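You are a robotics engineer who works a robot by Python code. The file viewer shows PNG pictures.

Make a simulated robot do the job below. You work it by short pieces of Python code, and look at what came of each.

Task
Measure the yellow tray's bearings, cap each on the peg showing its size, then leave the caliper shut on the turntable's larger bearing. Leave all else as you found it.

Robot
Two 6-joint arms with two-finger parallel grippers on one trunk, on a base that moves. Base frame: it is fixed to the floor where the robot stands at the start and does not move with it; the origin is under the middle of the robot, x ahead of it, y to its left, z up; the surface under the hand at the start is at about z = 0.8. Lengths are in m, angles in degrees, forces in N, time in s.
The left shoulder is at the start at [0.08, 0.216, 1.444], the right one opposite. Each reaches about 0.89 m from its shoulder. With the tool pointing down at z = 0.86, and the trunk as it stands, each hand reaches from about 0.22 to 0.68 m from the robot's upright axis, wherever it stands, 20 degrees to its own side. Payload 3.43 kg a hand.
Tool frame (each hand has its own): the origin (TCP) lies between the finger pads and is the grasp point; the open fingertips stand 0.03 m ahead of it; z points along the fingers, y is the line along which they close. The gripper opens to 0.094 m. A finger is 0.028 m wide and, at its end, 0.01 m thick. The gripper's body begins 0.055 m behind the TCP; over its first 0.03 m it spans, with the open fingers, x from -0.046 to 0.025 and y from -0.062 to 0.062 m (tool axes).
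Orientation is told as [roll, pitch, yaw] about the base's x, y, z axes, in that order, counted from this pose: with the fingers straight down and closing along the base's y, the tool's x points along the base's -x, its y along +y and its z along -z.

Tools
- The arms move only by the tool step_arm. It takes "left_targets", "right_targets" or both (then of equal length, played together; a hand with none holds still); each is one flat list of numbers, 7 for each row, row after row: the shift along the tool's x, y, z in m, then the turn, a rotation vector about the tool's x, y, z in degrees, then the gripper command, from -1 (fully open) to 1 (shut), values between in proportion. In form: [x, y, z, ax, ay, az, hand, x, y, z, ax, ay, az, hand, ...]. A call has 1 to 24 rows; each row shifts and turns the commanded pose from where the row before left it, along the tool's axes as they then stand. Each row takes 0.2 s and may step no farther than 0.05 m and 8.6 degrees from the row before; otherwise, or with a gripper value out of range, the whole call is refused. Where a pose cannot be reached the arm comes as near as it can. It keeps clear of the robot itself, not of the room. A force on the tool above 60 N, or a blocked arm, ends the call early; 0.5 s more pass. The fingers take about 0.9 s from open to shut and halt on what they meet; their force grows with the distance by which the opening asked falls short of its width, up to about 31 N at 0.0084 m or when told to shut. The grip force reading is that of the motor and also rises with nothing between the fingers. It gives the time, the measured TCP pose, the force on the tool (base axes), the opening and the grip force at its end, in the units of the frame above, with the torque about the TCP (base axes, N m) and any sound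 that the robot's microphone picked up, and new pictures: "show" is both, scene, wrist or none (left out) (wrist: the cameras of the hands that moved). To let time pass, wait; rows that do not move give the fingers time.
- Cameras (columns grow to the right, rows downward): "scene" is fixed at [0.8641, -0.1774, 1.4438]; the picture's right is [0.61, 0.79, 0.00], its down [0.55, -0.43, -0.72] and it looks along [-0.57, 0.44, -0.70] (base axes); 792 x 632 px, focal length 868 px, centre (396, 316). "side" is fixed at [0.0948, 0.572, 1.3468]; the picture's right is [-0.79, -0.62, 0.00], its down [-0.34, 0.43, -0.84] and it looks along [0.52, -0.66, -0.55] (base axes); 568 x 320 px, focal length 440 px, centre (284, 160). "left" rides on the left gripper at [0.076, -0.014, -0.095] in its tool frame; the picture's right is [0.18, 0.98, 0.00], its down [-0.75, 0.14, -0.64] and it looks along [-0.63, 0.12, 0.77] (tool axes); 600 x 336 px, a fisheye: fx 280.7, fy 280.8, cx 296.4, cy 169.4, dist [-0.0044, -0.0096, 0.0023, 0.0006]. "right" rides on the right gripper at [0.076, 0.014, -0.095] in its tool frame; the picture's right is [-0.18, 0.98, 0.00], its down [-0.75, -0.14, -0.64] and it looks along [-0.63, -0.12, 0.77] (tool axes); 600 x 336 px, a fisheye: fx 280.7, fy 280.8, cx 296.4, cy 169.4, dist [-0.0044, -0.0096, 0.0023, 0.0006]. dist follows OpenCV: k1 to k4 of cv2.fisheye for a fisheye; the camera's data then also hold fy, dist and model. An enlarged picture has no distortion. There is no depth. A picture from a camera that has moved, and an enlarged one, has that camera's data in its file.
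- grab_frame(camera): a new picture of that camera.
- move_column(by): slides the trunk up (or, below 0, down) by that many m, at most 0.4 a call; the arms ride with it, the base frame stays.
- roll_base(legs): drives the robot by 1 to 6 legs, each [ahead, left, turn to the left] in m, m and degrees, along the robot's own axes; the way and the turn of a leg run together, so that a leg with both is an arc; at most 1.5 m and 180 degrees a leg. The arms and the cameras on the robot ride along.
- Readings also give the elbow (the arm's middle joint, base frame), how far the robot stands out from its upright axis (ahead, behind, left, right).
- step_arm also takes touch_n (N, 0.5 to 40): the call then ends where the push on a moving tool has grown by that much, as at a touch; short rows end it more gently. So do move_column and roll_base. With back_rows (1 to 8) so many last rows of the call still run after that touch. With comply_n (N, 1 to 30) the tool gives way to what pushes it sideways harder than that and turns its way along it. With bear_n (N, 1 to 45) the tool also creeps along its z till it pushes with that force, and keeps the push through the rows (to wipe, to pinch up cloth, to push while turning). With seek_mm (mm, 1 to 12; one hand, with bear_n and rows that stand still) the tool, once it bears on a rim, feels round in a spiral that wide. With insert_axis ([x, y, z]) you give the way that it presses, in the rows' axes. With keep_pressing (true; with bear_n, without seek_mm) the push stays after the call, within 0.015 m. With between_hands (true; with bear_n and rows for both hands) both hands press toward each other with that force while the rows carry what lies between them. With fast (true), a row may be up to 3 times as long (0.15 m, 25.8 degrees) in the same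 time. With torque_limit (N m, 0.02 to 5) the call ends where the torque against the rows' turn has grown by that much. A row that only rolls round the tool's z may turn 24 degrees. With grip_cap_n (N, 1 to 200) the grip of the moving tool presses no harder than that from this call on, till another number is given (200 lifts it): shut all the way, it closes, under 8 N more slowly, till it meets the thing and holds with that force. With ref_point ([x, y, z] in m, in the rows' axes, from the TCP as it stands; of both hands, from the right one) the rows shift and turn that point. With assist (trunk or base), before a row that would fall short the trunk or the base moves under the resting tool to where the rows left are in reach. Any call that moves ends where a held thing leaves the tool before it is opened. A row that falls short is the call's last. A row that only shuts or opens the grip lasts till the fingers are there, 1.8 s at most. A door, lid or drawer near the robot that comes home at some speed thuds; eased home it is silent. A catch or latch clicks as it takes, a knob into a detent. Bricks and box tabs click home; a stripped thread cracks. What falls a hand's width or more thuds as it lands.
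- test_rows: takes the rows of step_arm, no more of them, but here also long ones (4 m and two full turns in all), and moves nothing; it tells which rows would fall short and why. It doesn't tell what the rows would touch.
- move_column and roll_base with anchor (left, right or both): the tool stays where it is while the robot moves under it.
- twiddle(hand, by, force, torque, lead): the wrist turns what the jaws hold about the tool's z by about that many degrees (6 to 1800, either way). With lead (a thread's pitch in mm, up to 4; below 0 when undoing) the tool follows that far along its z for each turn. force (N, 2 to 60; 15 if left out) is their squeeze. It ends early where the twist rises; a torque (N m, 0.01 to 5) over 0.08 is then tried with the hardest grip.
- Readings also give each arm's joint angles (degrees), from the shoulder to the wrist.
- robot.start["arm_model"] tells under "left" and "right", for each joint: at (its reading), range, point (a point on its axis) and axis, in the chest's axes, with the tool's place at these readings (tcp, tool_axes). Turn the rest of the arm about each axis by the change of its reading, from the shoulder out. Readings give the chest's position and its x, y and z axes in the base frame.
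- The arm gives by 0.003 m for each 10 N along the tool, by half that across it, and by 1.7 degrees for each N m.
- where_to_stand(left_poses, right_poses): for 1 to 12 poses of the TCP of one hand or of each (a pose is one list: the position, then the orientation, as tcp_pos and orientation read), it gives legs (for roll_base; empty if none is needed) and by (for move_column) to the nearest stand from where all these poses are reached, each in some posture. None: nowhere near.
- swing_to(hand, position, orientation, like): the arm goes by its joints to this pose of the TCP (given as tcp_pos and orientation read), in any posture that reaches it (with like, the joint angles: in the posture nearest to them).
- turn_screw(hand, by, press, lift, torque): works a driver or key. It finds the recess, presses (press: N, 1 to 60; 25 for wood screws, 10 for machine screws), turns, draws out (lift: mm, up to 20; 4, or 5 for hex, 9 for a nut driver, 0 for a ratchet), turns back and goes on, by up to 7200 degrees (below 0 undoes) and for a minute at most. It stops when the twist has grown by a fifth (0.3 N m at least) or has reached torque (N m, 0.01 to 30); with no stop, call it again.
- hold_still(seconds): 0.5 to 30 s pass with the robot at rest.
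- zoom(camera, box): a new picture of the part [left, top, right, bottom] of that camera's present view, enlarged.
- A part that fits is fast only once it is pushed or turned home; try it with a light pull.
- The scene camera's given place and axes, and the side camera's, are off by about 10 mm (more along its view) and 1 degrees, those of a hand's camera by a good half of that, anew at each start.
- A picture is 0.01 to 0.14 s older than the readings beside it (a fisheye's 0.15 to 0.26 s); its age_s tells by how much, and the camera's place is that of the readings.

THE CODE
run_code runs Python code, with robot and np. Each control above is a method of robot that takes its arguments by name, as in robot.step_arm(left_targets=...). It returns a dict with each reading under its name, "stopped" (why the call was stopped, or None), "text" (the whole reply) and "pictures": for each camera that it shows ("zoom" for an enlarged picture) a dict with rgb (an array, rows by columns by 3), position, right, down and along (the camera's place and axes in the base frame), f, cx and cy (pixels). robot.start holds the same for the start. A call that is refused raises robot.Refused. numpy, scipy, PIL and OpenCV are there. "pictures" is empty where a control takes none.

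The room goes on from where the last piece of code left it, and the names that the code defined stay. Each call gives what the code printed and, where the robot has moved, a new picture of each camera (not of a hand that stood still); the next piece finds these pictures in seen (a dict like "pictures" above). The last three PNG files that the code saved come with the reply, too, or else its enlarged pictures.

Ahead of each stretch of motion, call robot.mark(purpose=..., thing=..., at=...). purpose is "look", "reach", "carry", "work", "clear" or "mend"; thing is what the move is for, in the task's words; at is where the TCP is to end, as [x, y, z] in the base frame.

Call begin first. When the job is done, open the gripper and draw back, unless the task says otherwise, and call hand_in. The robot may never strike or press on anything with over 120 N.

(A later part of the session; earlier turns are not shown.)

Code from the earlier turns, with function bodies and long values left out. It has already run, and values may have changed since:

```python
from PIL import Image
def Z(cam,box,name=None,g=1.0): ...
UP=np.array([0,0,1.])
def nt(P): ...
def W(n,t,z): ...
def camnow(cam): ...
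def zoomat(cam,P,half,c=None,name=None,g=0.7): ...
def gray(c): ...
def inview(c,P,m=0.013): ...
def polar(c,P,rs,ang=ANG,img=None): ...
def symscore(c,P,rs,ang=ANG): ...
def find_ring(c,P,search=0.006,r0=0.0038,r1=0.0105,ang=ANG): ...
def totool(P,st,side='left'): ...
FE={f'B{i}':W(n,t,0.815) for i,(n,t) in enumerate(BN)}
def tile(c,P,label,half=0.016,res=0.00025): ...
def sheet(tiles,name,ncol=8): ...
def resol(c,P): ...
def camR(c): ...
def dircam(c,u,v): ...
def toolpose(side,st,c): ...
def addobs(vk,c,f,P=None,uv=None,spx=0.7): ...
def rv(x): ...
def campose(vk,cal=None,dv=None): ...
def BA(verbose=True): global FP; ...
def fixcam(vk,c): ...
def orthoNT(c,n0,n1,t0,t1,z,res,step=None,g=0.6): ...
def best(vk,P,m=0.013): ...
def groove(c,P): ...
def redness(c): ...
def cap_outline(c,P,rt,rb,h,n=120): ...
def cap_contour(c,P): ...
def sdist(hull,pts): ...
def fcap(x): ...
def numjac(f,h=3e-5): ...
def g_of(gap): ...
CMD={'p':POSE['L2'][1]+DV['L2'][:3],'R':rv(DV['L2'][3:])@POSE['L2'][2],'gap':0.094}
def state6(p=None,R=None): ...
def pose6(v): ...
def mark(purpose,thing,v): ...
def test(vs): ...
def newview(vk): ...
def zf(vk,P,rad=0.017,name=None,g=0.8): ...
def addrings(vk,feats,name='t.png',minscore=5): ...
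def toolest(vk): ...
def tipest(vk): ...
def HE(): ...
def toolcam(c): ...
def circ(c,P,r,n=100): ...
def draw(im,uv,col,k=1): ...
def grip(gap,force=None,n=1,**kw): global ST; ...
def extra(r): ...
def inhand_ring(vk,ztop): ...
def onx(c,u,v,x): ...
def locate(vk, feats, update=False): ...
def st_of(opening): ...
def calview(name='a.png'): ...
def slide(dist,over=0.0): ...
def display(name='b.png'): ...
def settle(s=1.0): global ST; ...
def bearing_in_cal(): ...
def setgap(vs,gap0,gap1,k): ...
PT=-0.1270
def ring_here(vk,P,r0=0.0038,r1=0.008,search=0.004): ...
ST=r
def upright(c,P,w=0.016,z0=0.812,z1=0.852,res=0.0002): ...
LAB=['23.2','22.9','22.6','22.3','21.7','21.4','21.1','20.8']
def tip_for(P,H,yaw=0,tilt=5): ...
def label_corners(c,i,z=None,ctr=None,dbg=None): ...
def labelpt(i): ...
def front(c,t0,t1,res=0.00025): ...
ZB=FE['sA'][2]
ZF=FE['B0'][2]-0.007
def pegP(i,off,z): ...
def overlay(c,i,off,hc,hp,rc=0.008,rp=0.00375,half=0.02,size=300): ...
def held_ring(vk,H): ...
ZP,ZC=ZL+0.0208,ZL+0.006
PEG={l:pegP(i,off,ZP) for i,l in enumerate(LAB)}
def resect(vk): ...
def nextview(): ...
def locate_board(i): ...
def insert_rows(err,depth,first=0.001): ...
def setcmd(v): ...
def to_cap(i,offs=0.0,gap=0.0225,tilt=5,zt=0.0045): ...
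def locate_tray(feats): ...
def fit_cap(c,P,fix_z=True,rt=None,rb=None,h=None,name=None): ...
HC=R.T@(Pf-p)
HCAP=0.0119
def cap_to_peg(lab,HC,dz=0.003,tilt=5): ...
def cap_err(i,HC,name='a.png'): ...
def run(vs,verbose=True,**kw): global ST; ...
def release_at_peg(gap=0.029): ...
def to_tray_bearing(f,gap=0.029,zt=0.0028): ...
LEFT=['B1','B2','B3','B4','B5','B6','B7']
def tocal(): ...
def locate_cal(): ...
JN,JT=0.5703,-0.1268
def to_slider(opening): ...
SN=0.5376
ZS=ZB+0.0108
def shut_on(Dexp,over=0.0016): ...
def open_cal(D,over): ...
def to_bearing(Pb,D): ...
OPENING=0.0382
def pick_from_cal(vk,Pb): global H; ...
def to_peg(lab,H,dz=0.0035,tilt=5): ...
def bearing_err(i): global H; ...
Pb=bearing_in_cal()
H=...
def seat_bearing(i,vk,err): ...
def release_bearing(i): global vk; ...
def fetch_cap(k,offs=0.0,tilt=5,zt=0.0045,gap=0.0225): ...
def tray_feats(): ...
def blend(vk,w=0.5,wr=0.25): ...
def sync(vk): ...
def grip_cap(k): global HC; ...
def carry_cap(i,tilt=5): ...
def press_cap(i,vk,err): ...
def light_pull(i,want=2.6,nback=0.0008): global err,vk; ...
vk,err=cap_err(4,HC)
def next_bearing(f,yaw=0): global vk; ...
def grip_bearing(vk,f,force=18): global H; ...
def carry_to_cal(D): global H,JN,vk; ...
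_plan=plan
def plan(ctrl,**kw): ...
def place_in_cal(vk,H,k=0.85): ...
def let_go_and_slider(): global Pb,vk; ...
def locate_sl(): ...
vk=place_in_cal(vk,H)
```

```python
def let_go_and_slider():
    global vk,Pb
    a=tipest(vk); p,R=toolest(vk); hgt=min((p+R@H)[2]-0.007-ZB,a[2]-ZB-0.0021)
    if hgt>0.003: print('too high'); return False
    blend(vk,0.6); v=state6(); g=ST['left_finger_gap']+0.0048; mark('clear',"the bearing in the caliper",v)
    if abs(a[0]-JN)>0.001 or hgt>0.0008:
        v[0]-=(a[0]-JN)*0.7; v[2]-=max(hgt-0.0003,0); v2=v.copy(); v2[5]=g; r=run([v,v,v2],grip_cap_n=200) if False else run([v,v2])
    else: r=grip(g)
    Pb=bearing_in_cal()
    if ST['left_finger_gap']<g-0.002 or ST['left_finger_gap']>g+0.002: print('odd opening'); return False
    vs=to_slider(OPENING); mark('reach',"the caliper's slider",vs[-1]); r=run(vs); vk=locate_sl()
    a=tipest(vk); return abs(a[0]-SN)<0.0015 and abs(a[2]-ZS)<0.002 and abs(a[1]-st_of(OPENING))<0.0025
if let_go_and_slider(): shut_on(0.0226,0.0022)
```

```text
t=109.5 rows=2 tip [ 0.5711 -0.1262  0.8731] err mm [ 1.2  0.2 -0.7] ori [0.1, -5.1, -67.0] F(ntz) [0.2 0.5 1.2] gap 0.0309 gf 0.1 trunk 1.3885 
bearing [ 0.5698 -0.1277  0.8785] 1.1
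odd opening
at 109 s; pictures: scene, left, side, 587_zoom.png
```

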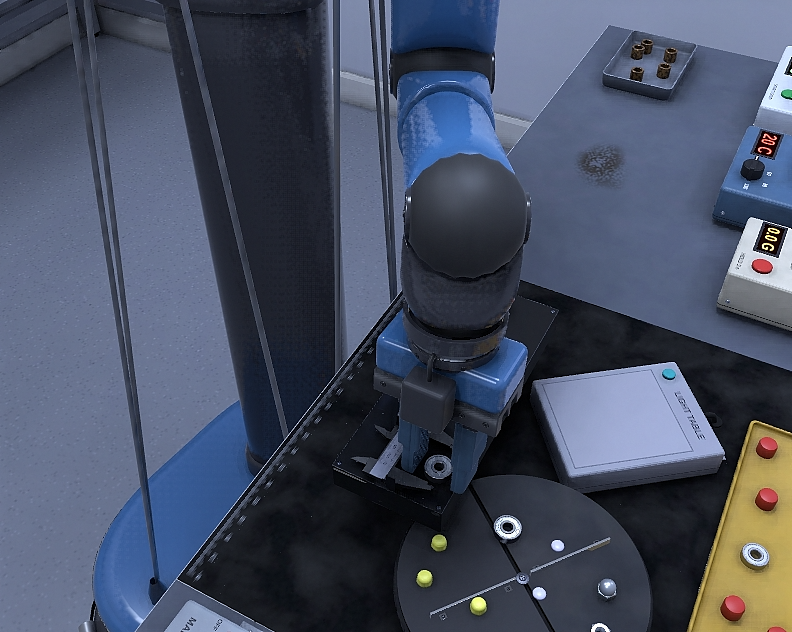

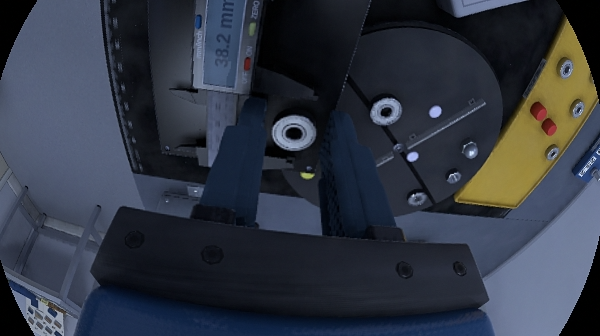

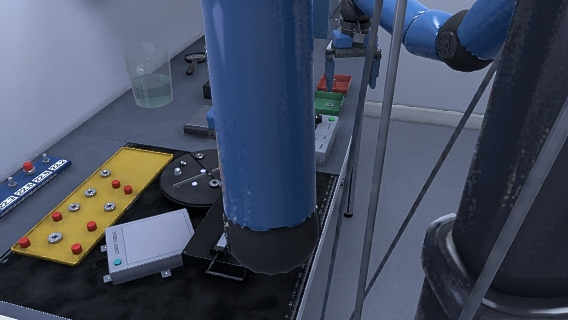

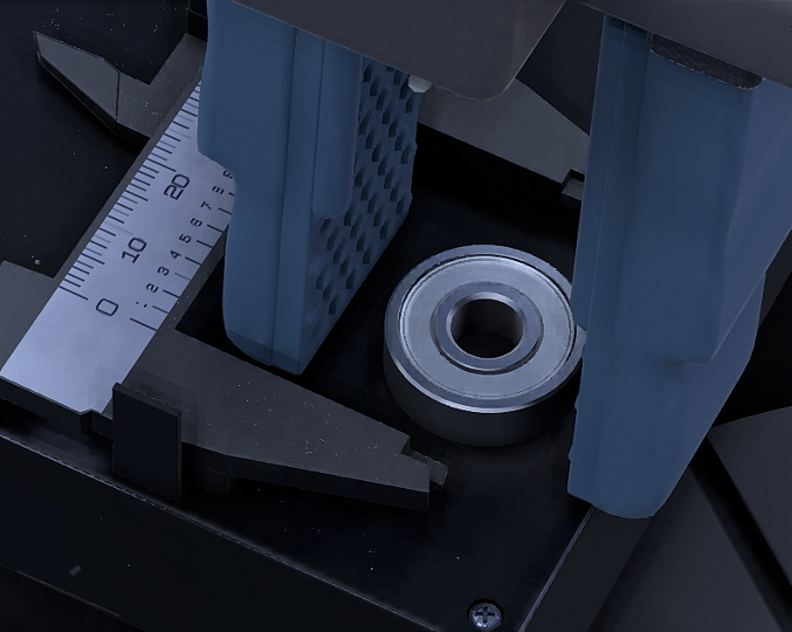

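```python
calview('b.png')
v=state6(); CMD['gap']=0.031
vs=to_slider(OPENING); vs=setgap(vs,0.0265,0.039,2)
mark('reach',"the caliper's slider",vs[-1]); r=run(vs,grip_cap_n=200); vk=locate_sl(); Pb=bearing_in_cal(); calview()
```

```text
t=111.4 rows=9 tip [ 0.5373 -0.0835  0.8824] err mm [-0.3 -0.5  0.1] ori [0.1, -5.1, -67.0] F(ntz) [-0.8  0.4 -0.2] gap 0.0391 gf 0.1 trunk 1.3885 
L49 tip [ 0.5385 -0.0832  0.8825] cmd [ 0.5376 -0.083   0.8823] n 3 cost 0.7 ori [  0.12  -5.05 -89.66]
bearing [ 0.5697 -0.1276  0.8785] 1.0
at 111 s; pictures: scene, left, side, b.png, t.png, a.png
```

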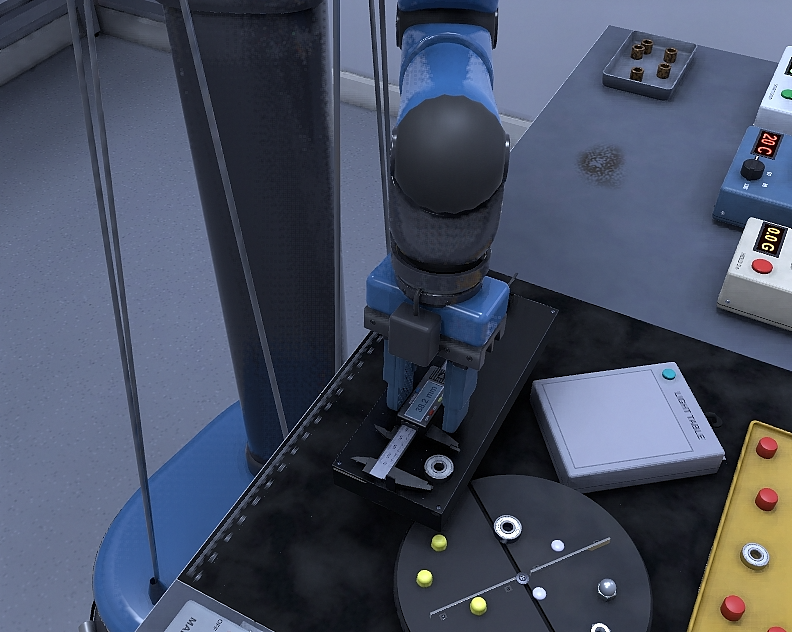

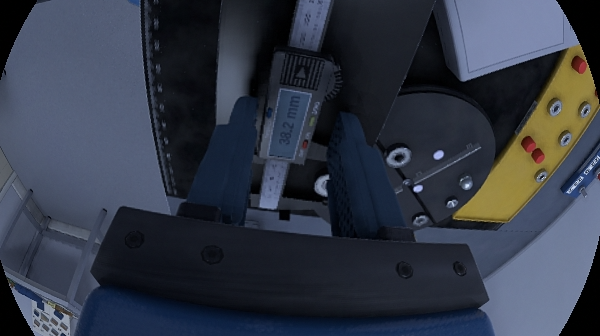

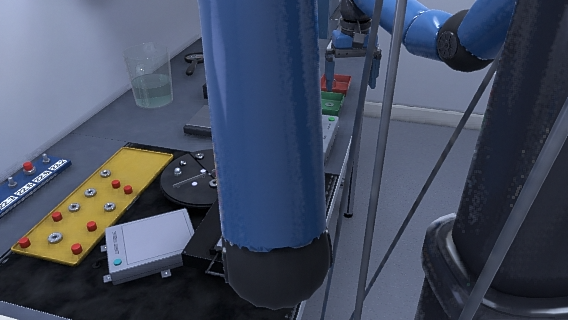

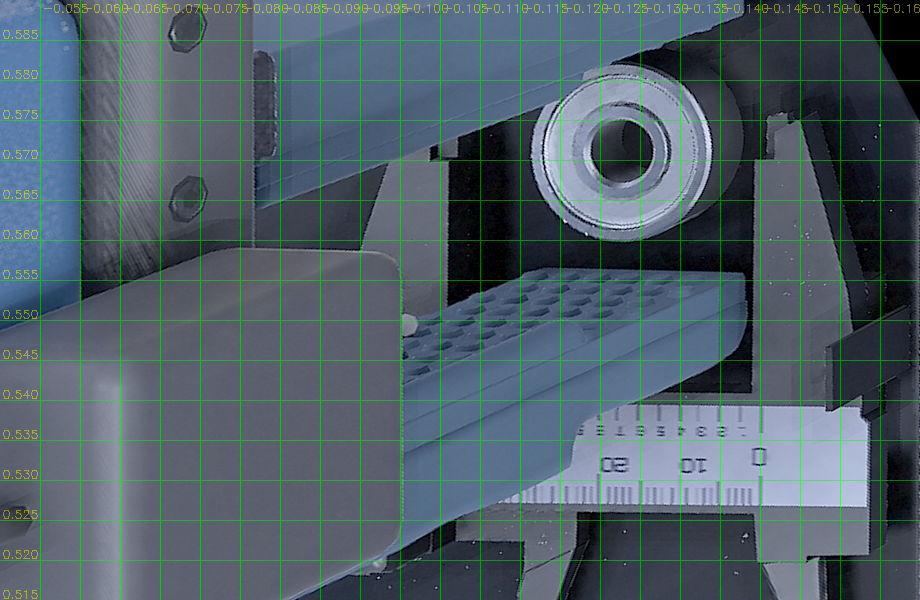

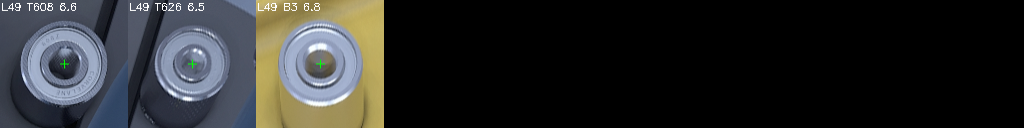

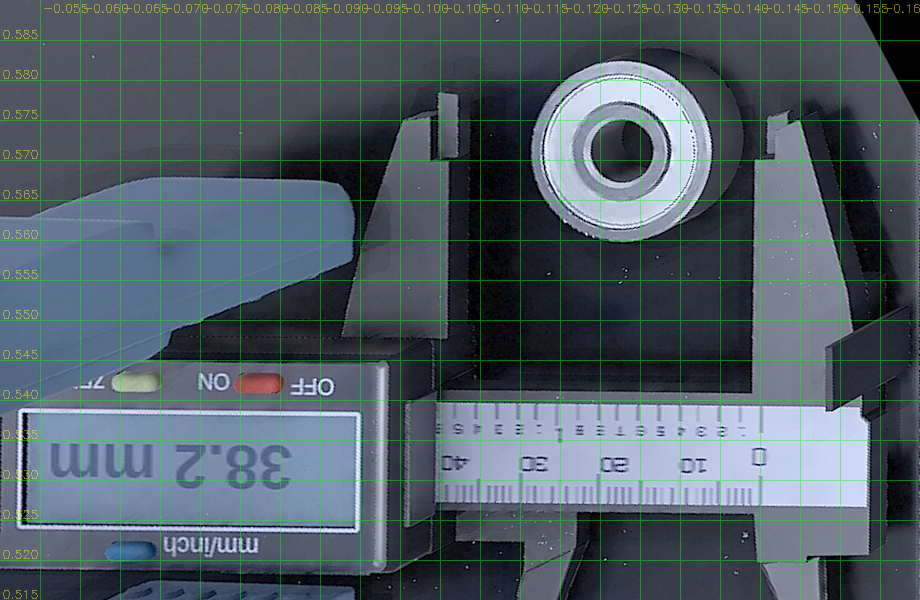

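```python
def bearing_in_cal():
    c=fixcam('SC0',Z('scene',[370,420,482,510])); Pb,s=find_ring(c,W(0.57,-0.130,ZB+0.007),0.0064); print('bearing',nt(Pb),round(s,1)); return Pb
shut_on(0.0226,0.0022); Pb=bearing_in_cal()
```

```text
t=112.8 grip tip [ 0.5372 -0.083   0.8826] F [-0.5  1.2  0.9] gap 0.0264 gf 9.1 stop None 
t=114.2 rows=6 tip [ 0.537  -0.0988  0.8814] err mm [-0.6  2.  -0.9] ori [-0.1, -4.8, -67.1] F(ntz) [-0.9  5.6  0. ] gap 0.0263 gf 8.7 trunk 1.389 
F mean [-0.92  5.05  0.7 ] 
bearing [ 0.5709 -0.1331  0.8785] 9.5
at 115 s; pictures: scene, left, side, a.png, b.png
```

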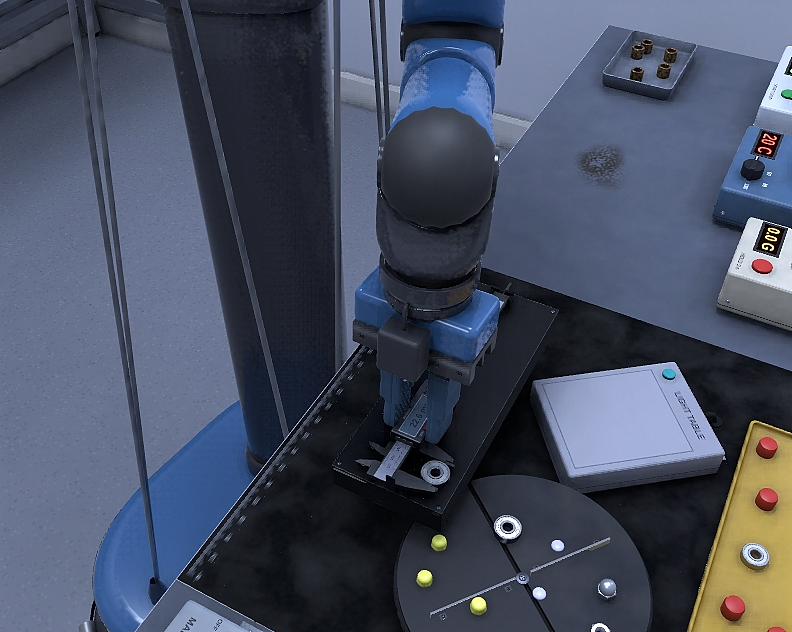

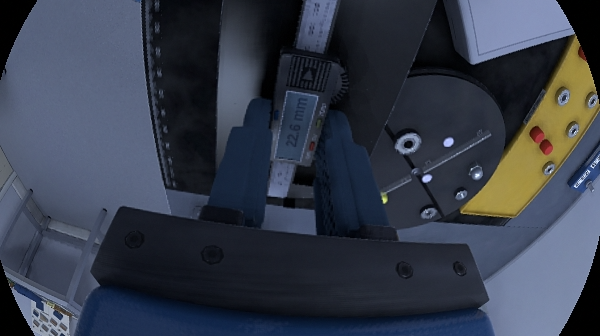

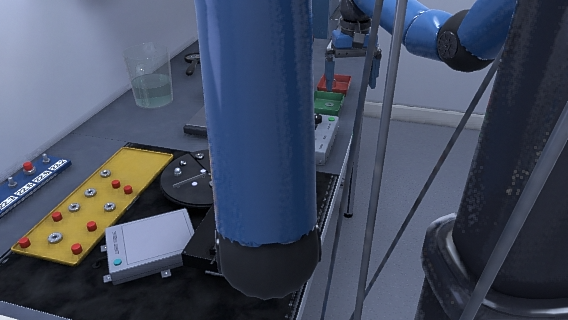

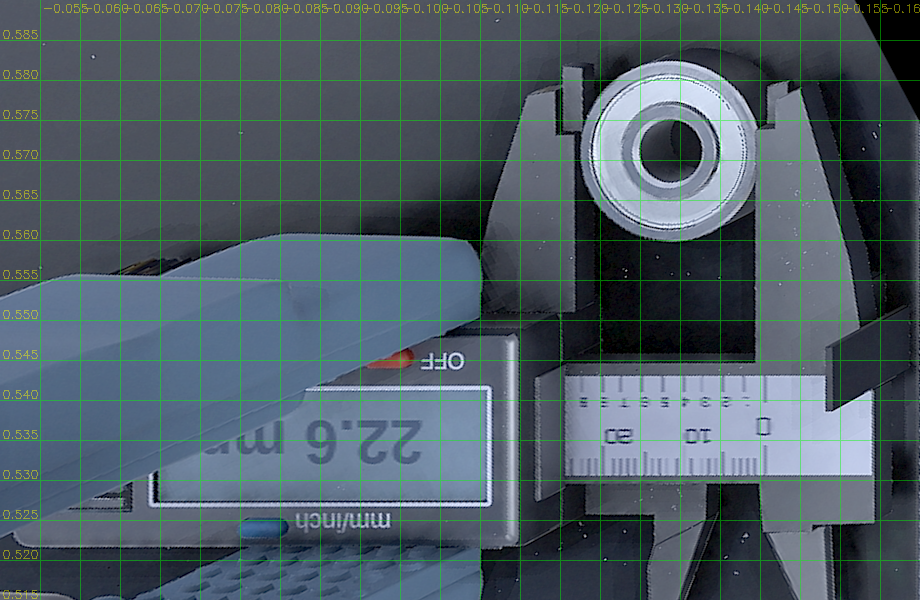

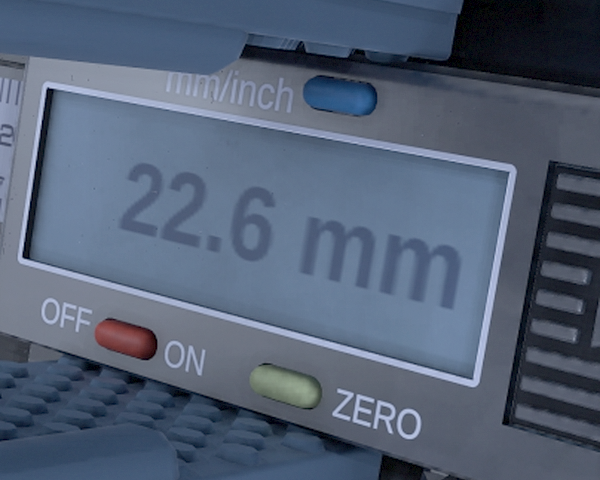

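```python
def pick_from_cal(vk,Pb):
    global H
    a=tipest(vk); v=state6(); d=np.array([nt(Pb)[0]+0.0002-a[0],PT-a[1]])*0.8; drop=a[2]-(ZB+0.0025)
    vs=[v+np.array([d[0],d[1],-x,0,0,0]) for x in (0.003,drop-0.003,drop-0.0006,drop,drop)]
    mark('reach',"the measured bearing",vs[-1]); r=run(vs,touch_n=5)
    vk=locate_cal(); a=tipest(vk); hgt=a[2]-ZB
    if hgt>0.0055 or (r['stopped'] and hgt>0.003): print('high',hgt); return None
    if hgt>0.0032:
        v=state6(); v[2]-=hgt-0.0025; v2=v.copy(); v2[5]=0; r=run([v,v2],grip_cap_n=20)
    else: r=grip(0.0,20)
    vk=locate_cal()
    H,Pf,s,c=inhand_ring(vk,ZB+0.007); print('in hand',H,nt(Pf),round(s,1)); blend(vk,0.6)
    return vk
def out_and_to_peg(lab,over=0.0022):
    global vk,Pb,err
    D=float(lab)/1000; open_cal(D,over); Pb=bearing_in_cal(); calview('c.png')
    vs=to_bearing(Pb,D); mark('reach',"the measured bearing",vs[-1]); r=run(vs); vk=locate_cal()
    if abs(ST['left_finger_gap']-D-0.004)>0.0012: print('odd opening'); return False
    vk=pick_from_cal(vk,Pb)
    if not vk or not 0.018<ST['left_finger_gap']<0.024: return False
    vs=to_peg(lab,H); t_=test(vs)
    if 'every row' not in t_: print(t_); return False
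    mark('carry',f"the bearing, to the {lab} peg",vs[-1]); r=run(vs); vk,err=bearing_err(LAB.index(lab)); return True
print(out_and_to_peg('22.6'))
```

```text
t=116.1 rows=4 tip [ 0.5382 -0.0843  0.8805] err mm [ 0.6 -0.7 -1.8] ori [-0.1, -5.1, -67.2] F(ntz) [-2.3  0.8  1.8] gap 0.0263 gf 8.6 trunk 1.3873 
t=116.7 grip tip [ 0.538  -0.0847  0.8806] F [ 0.8 -0.8 -0.1] gap 0.0314 gf 0.1 stop None 
bearing [ 0.5709 -0.1323  0.8785] 9.6
t=118.5 rows=9 tip [ 0.5733 -0.1286  0.8844] err mm [ 2.1 -1.6 -0.6] ori [-0.1, -5.1, -67.1] F(ntz) [-0.5 -0.1  0.5] gap 0.0263 gf 0.2 trunk 1.3881 
L50 tip [ 0.5723 -0.1274  0.8847] cmd [ 0.5712 -0.127   0.885 ] n 5 cost 3.8 ori [ -0.11  -5.13 -89.82]
t=119.7 rows=5 tip [ 0.5712 -0.1271  0.8725] err mm [ 1.  -0.3 -1.8] ori [-0.1, -5.1, -67.1] F(ntz) [-0.1 -0.9 -0.5] gap 0.0263 gf 0.0 trunk 1.3881 
L51 tip [ 0.5708 -0.1273  0.8739] cmd [ 0.5702 -0.1267  0.8743] n 5 cost 5.0 ori [ -0.14  -5.11 -89.86]
t=120.7 grip tip [ 0.5715 -0.1271  0.8725] F [0.2 0.6 1.1] gap 0.0218 gf 17.3 stop None 
L52 tip [ 0.5712 -0.1273  0.8738] cmd [ 0.5702 -0.1267  0.8743] n 5 cost 3.8 ori [ -0.16  -5.09 -89.85]
in hand [-0.0056 -0.0001  0.0258] [ 0.5712 -0.1325  0.8785] 3.8
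t=124.6 rows=18 tip [ 1.0239 -0.0385  0.8404] err mm [ 0.7 -0.2  0.2] ori [0.1, -4.8, 22.7] F(ntz) [-0.9  0.1 -0.2] gap 0.0218 gf 17.4 trunk 1.3881 
L53 tip [ 1.022  -0.0382  0.8412] cmd [ 1.0233 -0.0384  0.8402] n 20 cost 14.2 ori [ 0.17 -4.88 -0.12]
bearing bottom - pin top mm [-1.07  0.07  4.49] [-0.0058 -0.0001  0.0258] 3.8
True
at 125 s; pictures: scene, left, side, c.png, t.png, a.png
```

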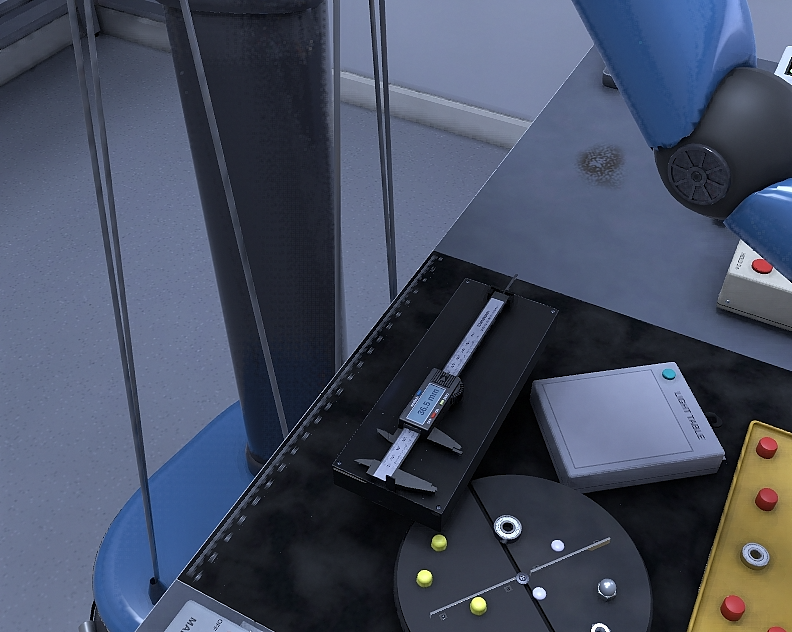

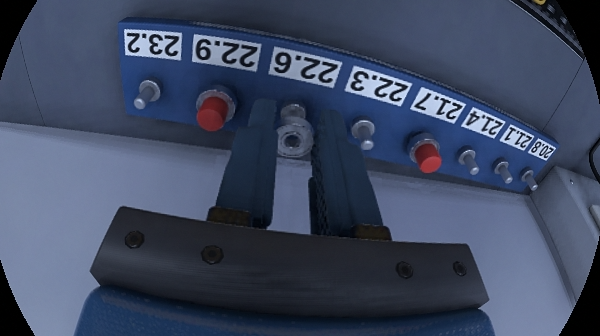

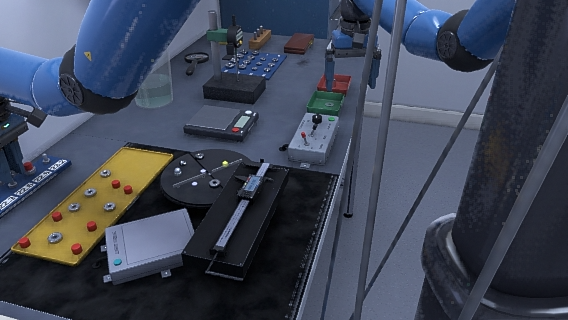

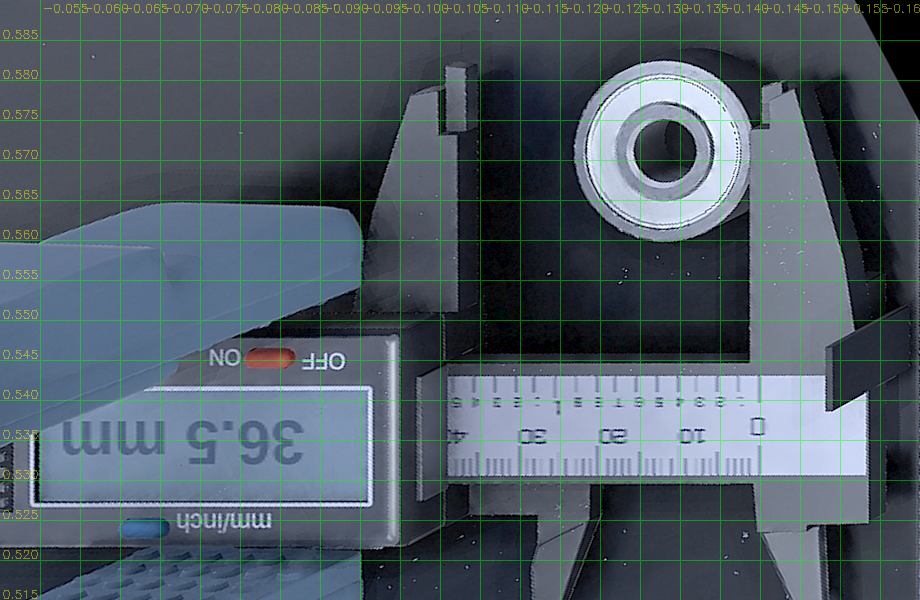

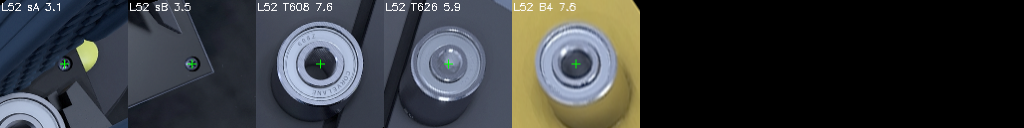

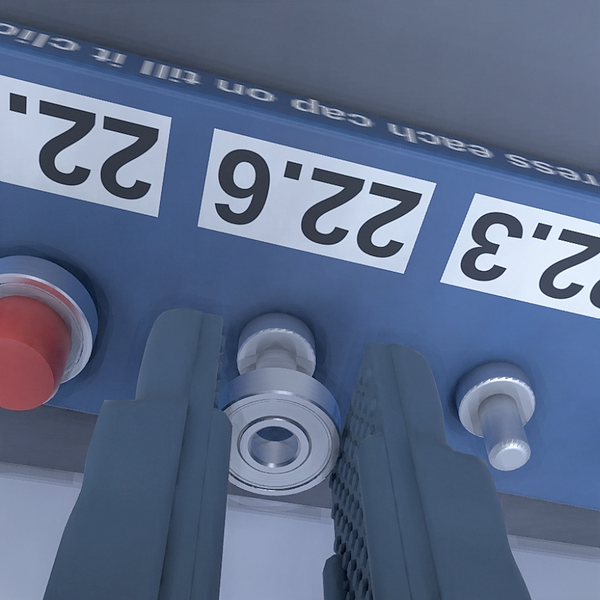

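```python
OPENING=0.0365
def seat_bearing(i,vk,err):
    lab=LAB[i]; mark('carry',f"the bearing, onto the {lab} peg",tip_for(PEG[lab]+(ZC+0.007-ZP)*UP,H))
    if np.hypot(*err[:2])>0.0012:
        v=state6(); v[:2]-=err[:2]*0.9; dz=max(0,err[2]-0.0016)
        r=run([v-np.array([0,0,dz*f,0,0,0]) for f in (0.6,1,1,1)]); vk,err=bearing_err(i)
        if np.hypot(*err[:2])>0.0013: return False
    v=state6(); v[:2]-=err[:2]*0.85; dep=err[2]+ZP-ZC
    ds=[err[2]*0.45,err[2]*0.85,err[2]+0.0012,err[2]+0.003,err[2]+0.006,dep-0.005,dep-0.002,dep+0.0003,dep+0.0003]
    r=run([v-np.array([0,0,d,0,0,0]) for d in ds],touch_n=10)
    vk,err=bearing_err(i); left=err[2]+ZP-ZC; print('left to the collar mm',round(left*1e3,1))
    return left<0.0025
def seat_and_fetch(i,k,**kw):
    global vk,err
    if not seat_bearing(i,vk,err): return False
    release_bearing(i); Image.open('b.png').save('c.png')
    vk=fetch_cap(k,**kw); d=tipest(vk)-nt(FE[f'C{k}'])+[0,0,HCAP]
    if abs(d[1])>0.0025 or not 0.0025<d[2]<0.0085: return False
    if not grip_cap(k): return False
    vk,err=carry_cap(i,kw.get('tilt',5)); return True
print(seat_and_fetch(2,2))
```

```text
t=126.6 rows=9 tip [ 1.0244 -0.0369  0.821 ] err mm [0.3 1.5 0.4] ori [0.2, -5.1, 22.7] F(ntz) [1.  2.5 3.1] gap 0.0218 gf 17.3 trunk 1.3882 
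L54 tip [ 1.023  -0.0383  0.8217] cmd [ 1.0242 -0.0384  0.8206] n 20 cost 11.9 ori [ 0.22 -5.1  -0.13]
bearing bottom - pin top mm [ -0.07  -0.08 -15.01] [-0.0058 -0.0001  0.0258] 2.4
left to the collar mm -0.2
t=127.6 grip tip [ 1.0234 -0.0393  0.8198] F [-0.1  0.3  0.1] gap 0.0287 gf 0.0 stop None 
L55 tip [ 1.022  -0.0398  0.8197] cmd [ 1.0242 -0.0384  0.8206] n 20 cost 7.4 ori [ 0.23 -5.07 -0.15]
t=129.8 rows=11 tip [ 0.8404 -0.1026  0.8087] err mm [0.5 1.  0.9] ori [0.2, -5.1, 22.7] F(ntz) [-0.2 -0.1  0.6] gap 0.0231 gf 0.0 trunk 1.3881 
L56 tip [ 0.8404 -0.1028  0.8085] cmd [ 0.8399 -0.1036  0.8078] n 2 cost 0.8 ori [ 0.14 -5.2   0.02]
tip - cap mm [0.6 0.8 5.2]
t=130.6 grip tip [ 0.8407 -0.103   0.8089] F [-0.1  0.   0.5] gap 0.0153 gf 30.9 stop None 
L57 tip [ 0.84   -0.1026  0.8086] cmd [ 0.8399 -0.1036  0.8078] n 2 cost 1.3 ori [ 0.15 -5.18  0.02]
cap [ 0.8398 -0.1027  0.8152] 0.06 62 in hand [-0.0004 -0.0001  0.0233]
t=132.9 rows=11 tip [ 1.0312 -0.0383  0.842 ] err mm [ 2.6 -0.  -0.6] ori [0.1, -5.3, 22.6] F(ntz) [-0.1 -0.1  0.5] gap 0.0152 gf 30.7 trunk 1.3882 
L58 tip [ 1.0283 -0.0382  0.8421] cmd [ 1.0286 -0.0383  0.8426] n 18 cost 12.2 ori [ 0.19 -5.21 -0.14]
cap bottom - pin top mm [-0.28  0.1   2.49] slip seen mm [0.06 0.03 0.  ] 0.02 61
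True
at 133 s; pictures: scene, left, side, t.png, b.png, a.png
```

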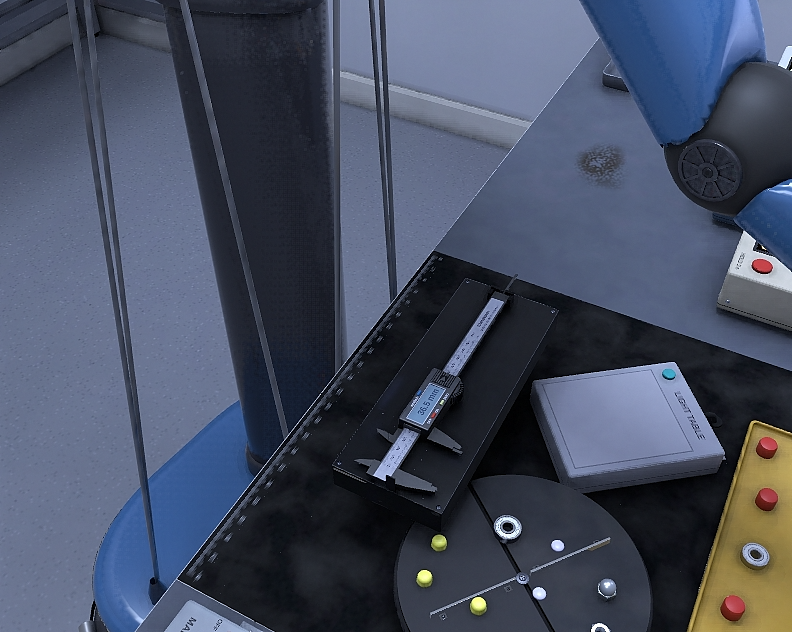

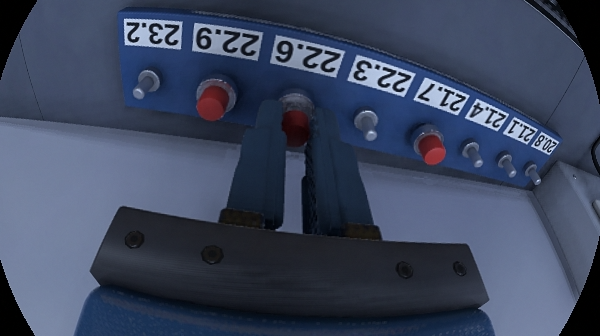

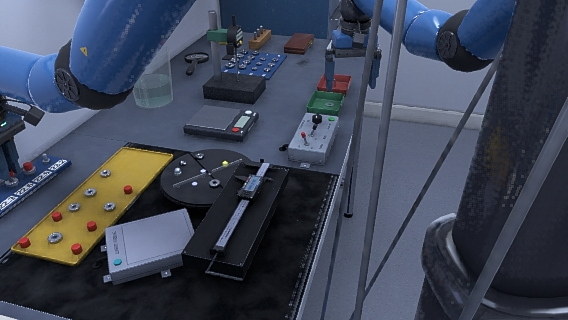

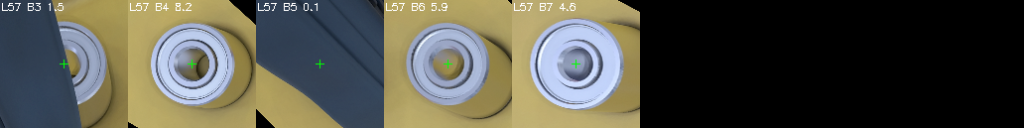

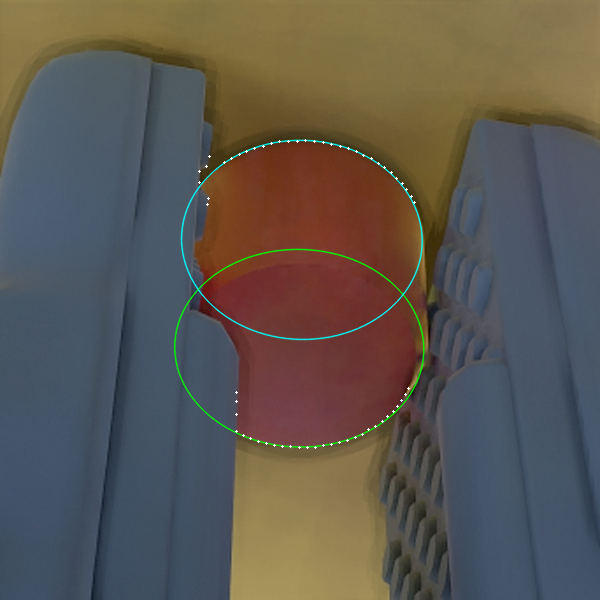

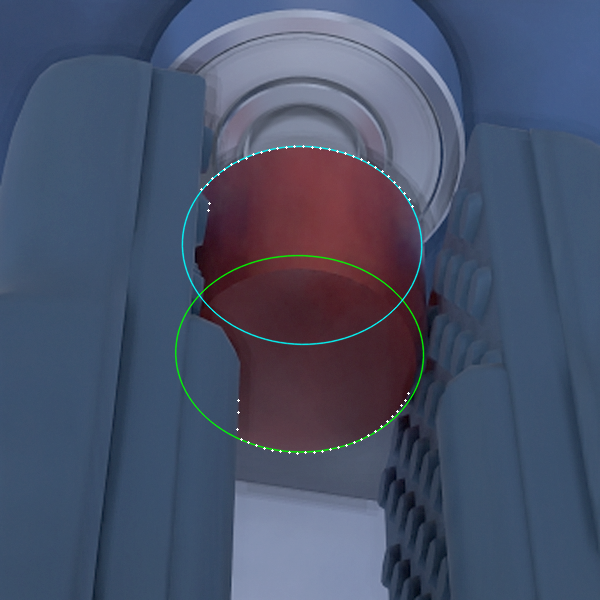

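```python
def press_cap(i,purpose='work'):
    global vk,err
    lab=LAB[i]; v=state6(); e=v.copy(); e[:2]-=err[:2]; e[2]-=err[2]+0.0078
    mark(purpose,f"the cap, pressed onto the {lab} peg",e)
    if np.hypot(*err[:2])>0.0016:
        v[:2]-=err[:2]*0.85; dz=max(0,err[2]-0.0016)
        r=run([v-np.array([0,0,dz*f,0,0,0]) for f in (0.6,1,1,1)]); vk,err=cap_err(i,HC); v=state6()
    v[:2]-=err[:2]*0.8
    ds=[err[2]*0.45,err[2]*0.9,err[2]+0.0015,err[2]+0.004,err[2]+0.006]
    r=run([v-np.array([0,0,d,0,0,0]) for d in ds],touch_n=8); vk,err=cap_err(i,HC)
    if err[2]>-0.0025: print('not on the pin'); return False
    v=state6(); v[:2]-=np.clip(err[:2],-0.001,0.001)*0.6; free=max(err[2]+0.0078,0); tot=min(free,0.003)+0.0085
    n=int(np.ceil(tot/0.0018)); ds=list(np.arange(1,n+1)*tot/n)+[tot]
    r=run([v-np.array([0.10*max(0,d-free),0,d,0,0,0]) for d in ds],touch_n=25)
    snap='snap' in r['text'] or 'click' in r['text']; vk,err=cap_err(i,HC)
    if not snap: print('no click')
    return snap
def light_pull(i,want=6.3,nback=0.0006):
    global vk,err
    F=nt(ST['left_wrist_force']); v=state6(); up=F[2]*0.00052+0.0022
    vs=[v+np.array([nback*f,0,up*f,0,0,0]) for f in (0.4,0.75,0.93,1,1,1)]
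    mark('work',f"the cap on the {LAB[i]} peg, light pull",vs[-1]); r=run(vs); popped='pop' in r['text']
    for _ in range(3):
        F=nt(r['left_wrist_force'])
        if F[2]<-(want-0.8) or popped: break
        d=np.array([np.clip(F[0]*0.0002,-0.0004,0.0004),np.clip((F[1]-0.4)*0.0002,-0.0004,0.0004),min(0.0018,(F[2]+want)*0.00036),0,0,0]); v=state6()
        r=run([v+d*0.4,v+d*0.8,v+d,v+d,v+d]); popped='pop' in r['text']
    vk,err=cap_err(i,HC)
    return (not popped) and r['left_wrist_force'][2]<-(want-0.8)
ok=press_cap(2) and light_pull(2); print(ok)
```

```text
t=134.3 rows=5 tip [ 1.0301 -0.0371  0.8324] err mm [ 1.3  1.3 -1.7] ori [0.0, -5.1, 22.8] F(ntz) [-0.5  1.3 -0.1] gap 0.0152 gf 30.8 trunk 1.3881 
L59 tip [ 1.0285 -0.0385  0.8347] cmd [ 1.0288 -0.0384  0.8341] n 20 cost 22.9 ori [ 0.25 -5.15 -0.12]
cap bottom - pin top mm [-0.09 -0.22 -4.87] slip seen mm [0.05 0.04 0.  ] 0.03 61
t=136.1 rows=8 tip [ 1.0305 -0.0383  0.8315] err mm [ 2.5 -0.   8.8] ori [-0.1, -5.7, 22.7] F(ntz) [-1.2  0.3 14. ] gap 0.0152 gf 30.7 trunk 1.3894 heard: snap
L60 tip [ 1.0287 -0.0382  0.8316] cmd [ 1.028  -0.0382  0.8227] n 20 cost 12.5 ori [ 0.1  -5.6  -0.14]
cap bottom - pin top mm [ 0.05  0.06 -8.02] slip seen mm [0.14 0.02 0.  ] 0.03 58
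t=137.4 rows=6 tip [ 1.0305 -0.0382  0.8315] err mm [ 1.8  0.  -0.7] ori [-0.1, -5.3, 22.7] F(ntz) [ 1.2 -1.2 -0.2] gap 0.0152 gf 30.5 trunk 1.3881 
t=138.5 rows=5 tip [ 1.03   -0.0382  0.8315] err mm [ 1.2  0.4 -2.5] ori [0.1, -5.0, 22.7] F(ntz) [ 0.7  0.4 -5.7] gap 0.0152 gf 30.7 trunk 1.3887 
L61 tip [ 1.0288 -0.0383  0.8315] cmd [ 1.0289 -0.0386  0.834 ] n 20 cost 7.1 ori [ 0.2  -5.04 -0.05]
cap bottom - pin top mm [ 0.17  0.01 -8.08] slip seen mm [0.1  0.05 0.  ] 0.04 59
True
at 139 s; pictures: scene, left, side, a.png
```

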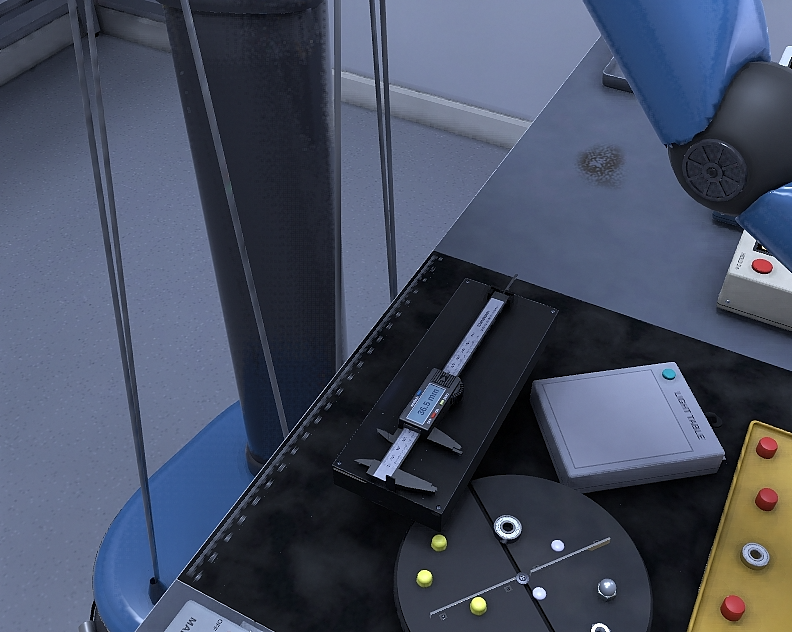

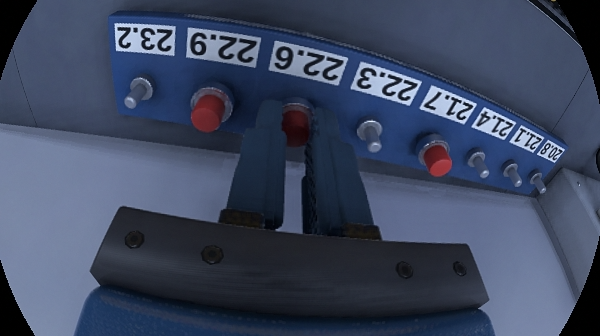

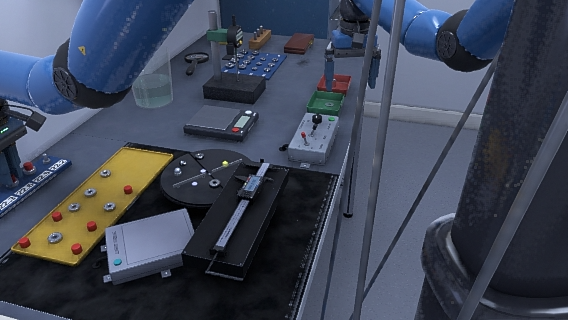

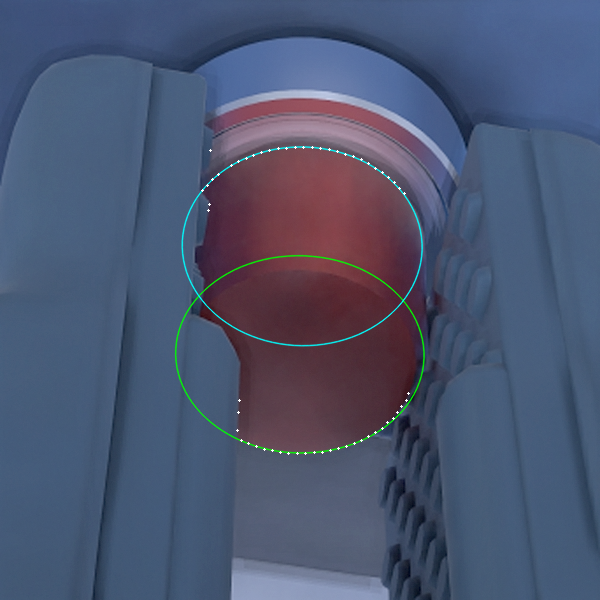

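```python
def let_go_and_slider():
    global vk,Pb
    a=tipest(vk); p,R=toolest(vk); hgt=min((p+R@H)[2]-0.007-ZB,a[2]-ZB-0.0021)
    if hgt>0.003: print('too high'); return False
    blend(vk,0.6); v=state6(); g=ST['left_finger_gap']+0.0053; mark('clear',"the bearing in the caliper",v)
    if abs(a[0]-JN)>0.0007: v[0]-=(a[0]-JN)*0.7
    v[2]-=max(hgt-0.0004,0); v2=v.copy(); v2[5]=g; r=run([v,v2],grip_cap_n=200)
    Pb=bearing_in_cal()
    if abs(ST['left_finger_gap']-g)>0.002: print('odd opening'); return False
    vs=to_slider(OPENING); mark('reach',"the caliper's slider",vs[-1]); r=run(vs); vk=locate_sl()
    a=tipest(vk); return abs(a[0]-SN)<0.0015 and abs(a[2]-ZS)<0.002 and abs(a[1]-st_of(OPENING))<0.0025
def measure(f,D,yaw=0):
    global vk
    d=next_bearing(f,yaw); Image.open('b.png').save('c.png')
    if np.abs(d[:2]).max()>0.003 or d[2]>0.0065: return False
    if not grip_bearing(vk,f): return False
    carry_to_cal(D); vk=place_in_cal(vk,H)
    if not let_go_and_slider(): calview(); return False
    shut_on(D,0.0022); return True
print(measure('B3',0.0214))
```

```text
t=140.7 grip tip [ 1.0289 -0.0387  0.832 ] F [-0.  -0.1  0.4] gap 0.0292 gf 0.0 stop None 
after release
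L62 tip [ 1.029  -0.0385  0.8323] cmd [ 1.0289 -0.0386  0.834 ] n 20 cost 8.5 ori [ 0.21 -5.16 -0.07]
t=143.0 rows=11 tip [ 0.8855 -0.132   0.8091] err mm [0.8 0.4 2.8] ori [-0.2, -4.7, 22.6] F(ntz) [ 0.2  0.1 -0.3] gap 0.0292 gf 0.0 trunk 1.3879 
L63 tip [ 0.8838 -0.1313  0.8085] cmd [ 0.8846 -0.1324  0.8063] n 4 cost 2.4 ori [-0.17 -4.81  0.02]
tip - bearing mm [-0.9  1.   5.3]
t=143.9 rows=2 tip [ 0.885  -0.1312  0.8067] err mm [0.4 1.1 3.2] ori [-0.2, -4.7, 22.8] F(ntz) [0.5 0.3 0.2] gap 0.0208 gf 12.0 trunk 1.388 
L64 tip [ 0.8841 -0.1315  0.8064] cmd [ 0.8846 -0.1324  0.8035] n 3 cost 1.2 ori [-0.21 -4.76  0.1 ]
in hand [-0.0008 -0.0008  0.0262] [ 0.8846 -0.1323  0.8103] 4.1
t=147.5 rows=17 tip [ 0.5708 -0.1272  0.8853] err mm [ 1.  -0.4 -1.7] ori [-0.1, -5.0, -67.3] F(ntz) [ 0.3 -0.  -0.5] gap 0.0205 gf 18.0 trunk 1.3879 
L65 tip [ 0.5701 -0.1264  0.8865] cmd [ 0.5698 -0.1268  0.887 ] n 4 cost 3.1 ori [ -0.05  -4.97 -90.04]
[-0.001  -0.      0.0262] [ 0.5701 -0.1271  0.8903] JN 0.5698000000000001
t=148.9 rows=6 tip [ 0.5693 -0.1264  0.874 ] err mm [-0.2  0.4 -1.3] ori [0.0, -5.0, -67.3] F(ntz) [-0.7  0.2  0.8] gap 0.0205 gf 18.0 trunk 1.3879 
L66 tip [ 0.57   -0.1262  0.8751] cmd [ 0.5696 -0.1268  0.8753] n 5 cost 1.5 ori [ -0.02  -5.01 -90.  ]
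bearing bottom over block mm 0.4 centre [ 0.57   -0.1268  0.879 ]
t=149.8 rows=2 tip [ 0.5694 -0.1265  0.8741] err mm [-0.4 -0.1 -1. ] ori [-0.1, -4.9, -67.3] F(ntz) [0.8 0.8 0.5] gap 0.0257 gf 0.1 trunk 1.3879 
bearing [ 0.57   -0.1269  0.8785] 6.3
t=151.7 rows=9 tip [ 0.5365 -0.0861  0.8829] err mm [-1.1 -1.4  0.6] ori [-0.1, -4.9, -67.3] F(ntz) [0.  0.9 0.2] gap 0.0336 gf 0.0 trunk 1.3879 
L67 tip [ 0.5377 -0.0848  0.8823] cmd [ 0.5376 -0.0847  0.8823] n 3 cost 1.8 ori [ -0.04  -4.97 -90.01]
t=153.0 grip tip [ 0.5367 -0.0864  0.8832] F [-0.4  0.5  0.7] gap 0.0266 gf 9.1 stop None 
t=154.4 rows=6 tip [ 0.5373 -0.1018  0.8828] err mm [-0.3  0.2  0.5] ori [0.0, -4.7, -67.4] F(ntz) [-0.2  4.5  0.8] gap 0.0265 gf 8.9 trunk 1.3879 
F mean [ 0.74  4.35 -1.  ] 
True
at 155 s; pictures: scene, left, side, t.png, a.png, b.png
```

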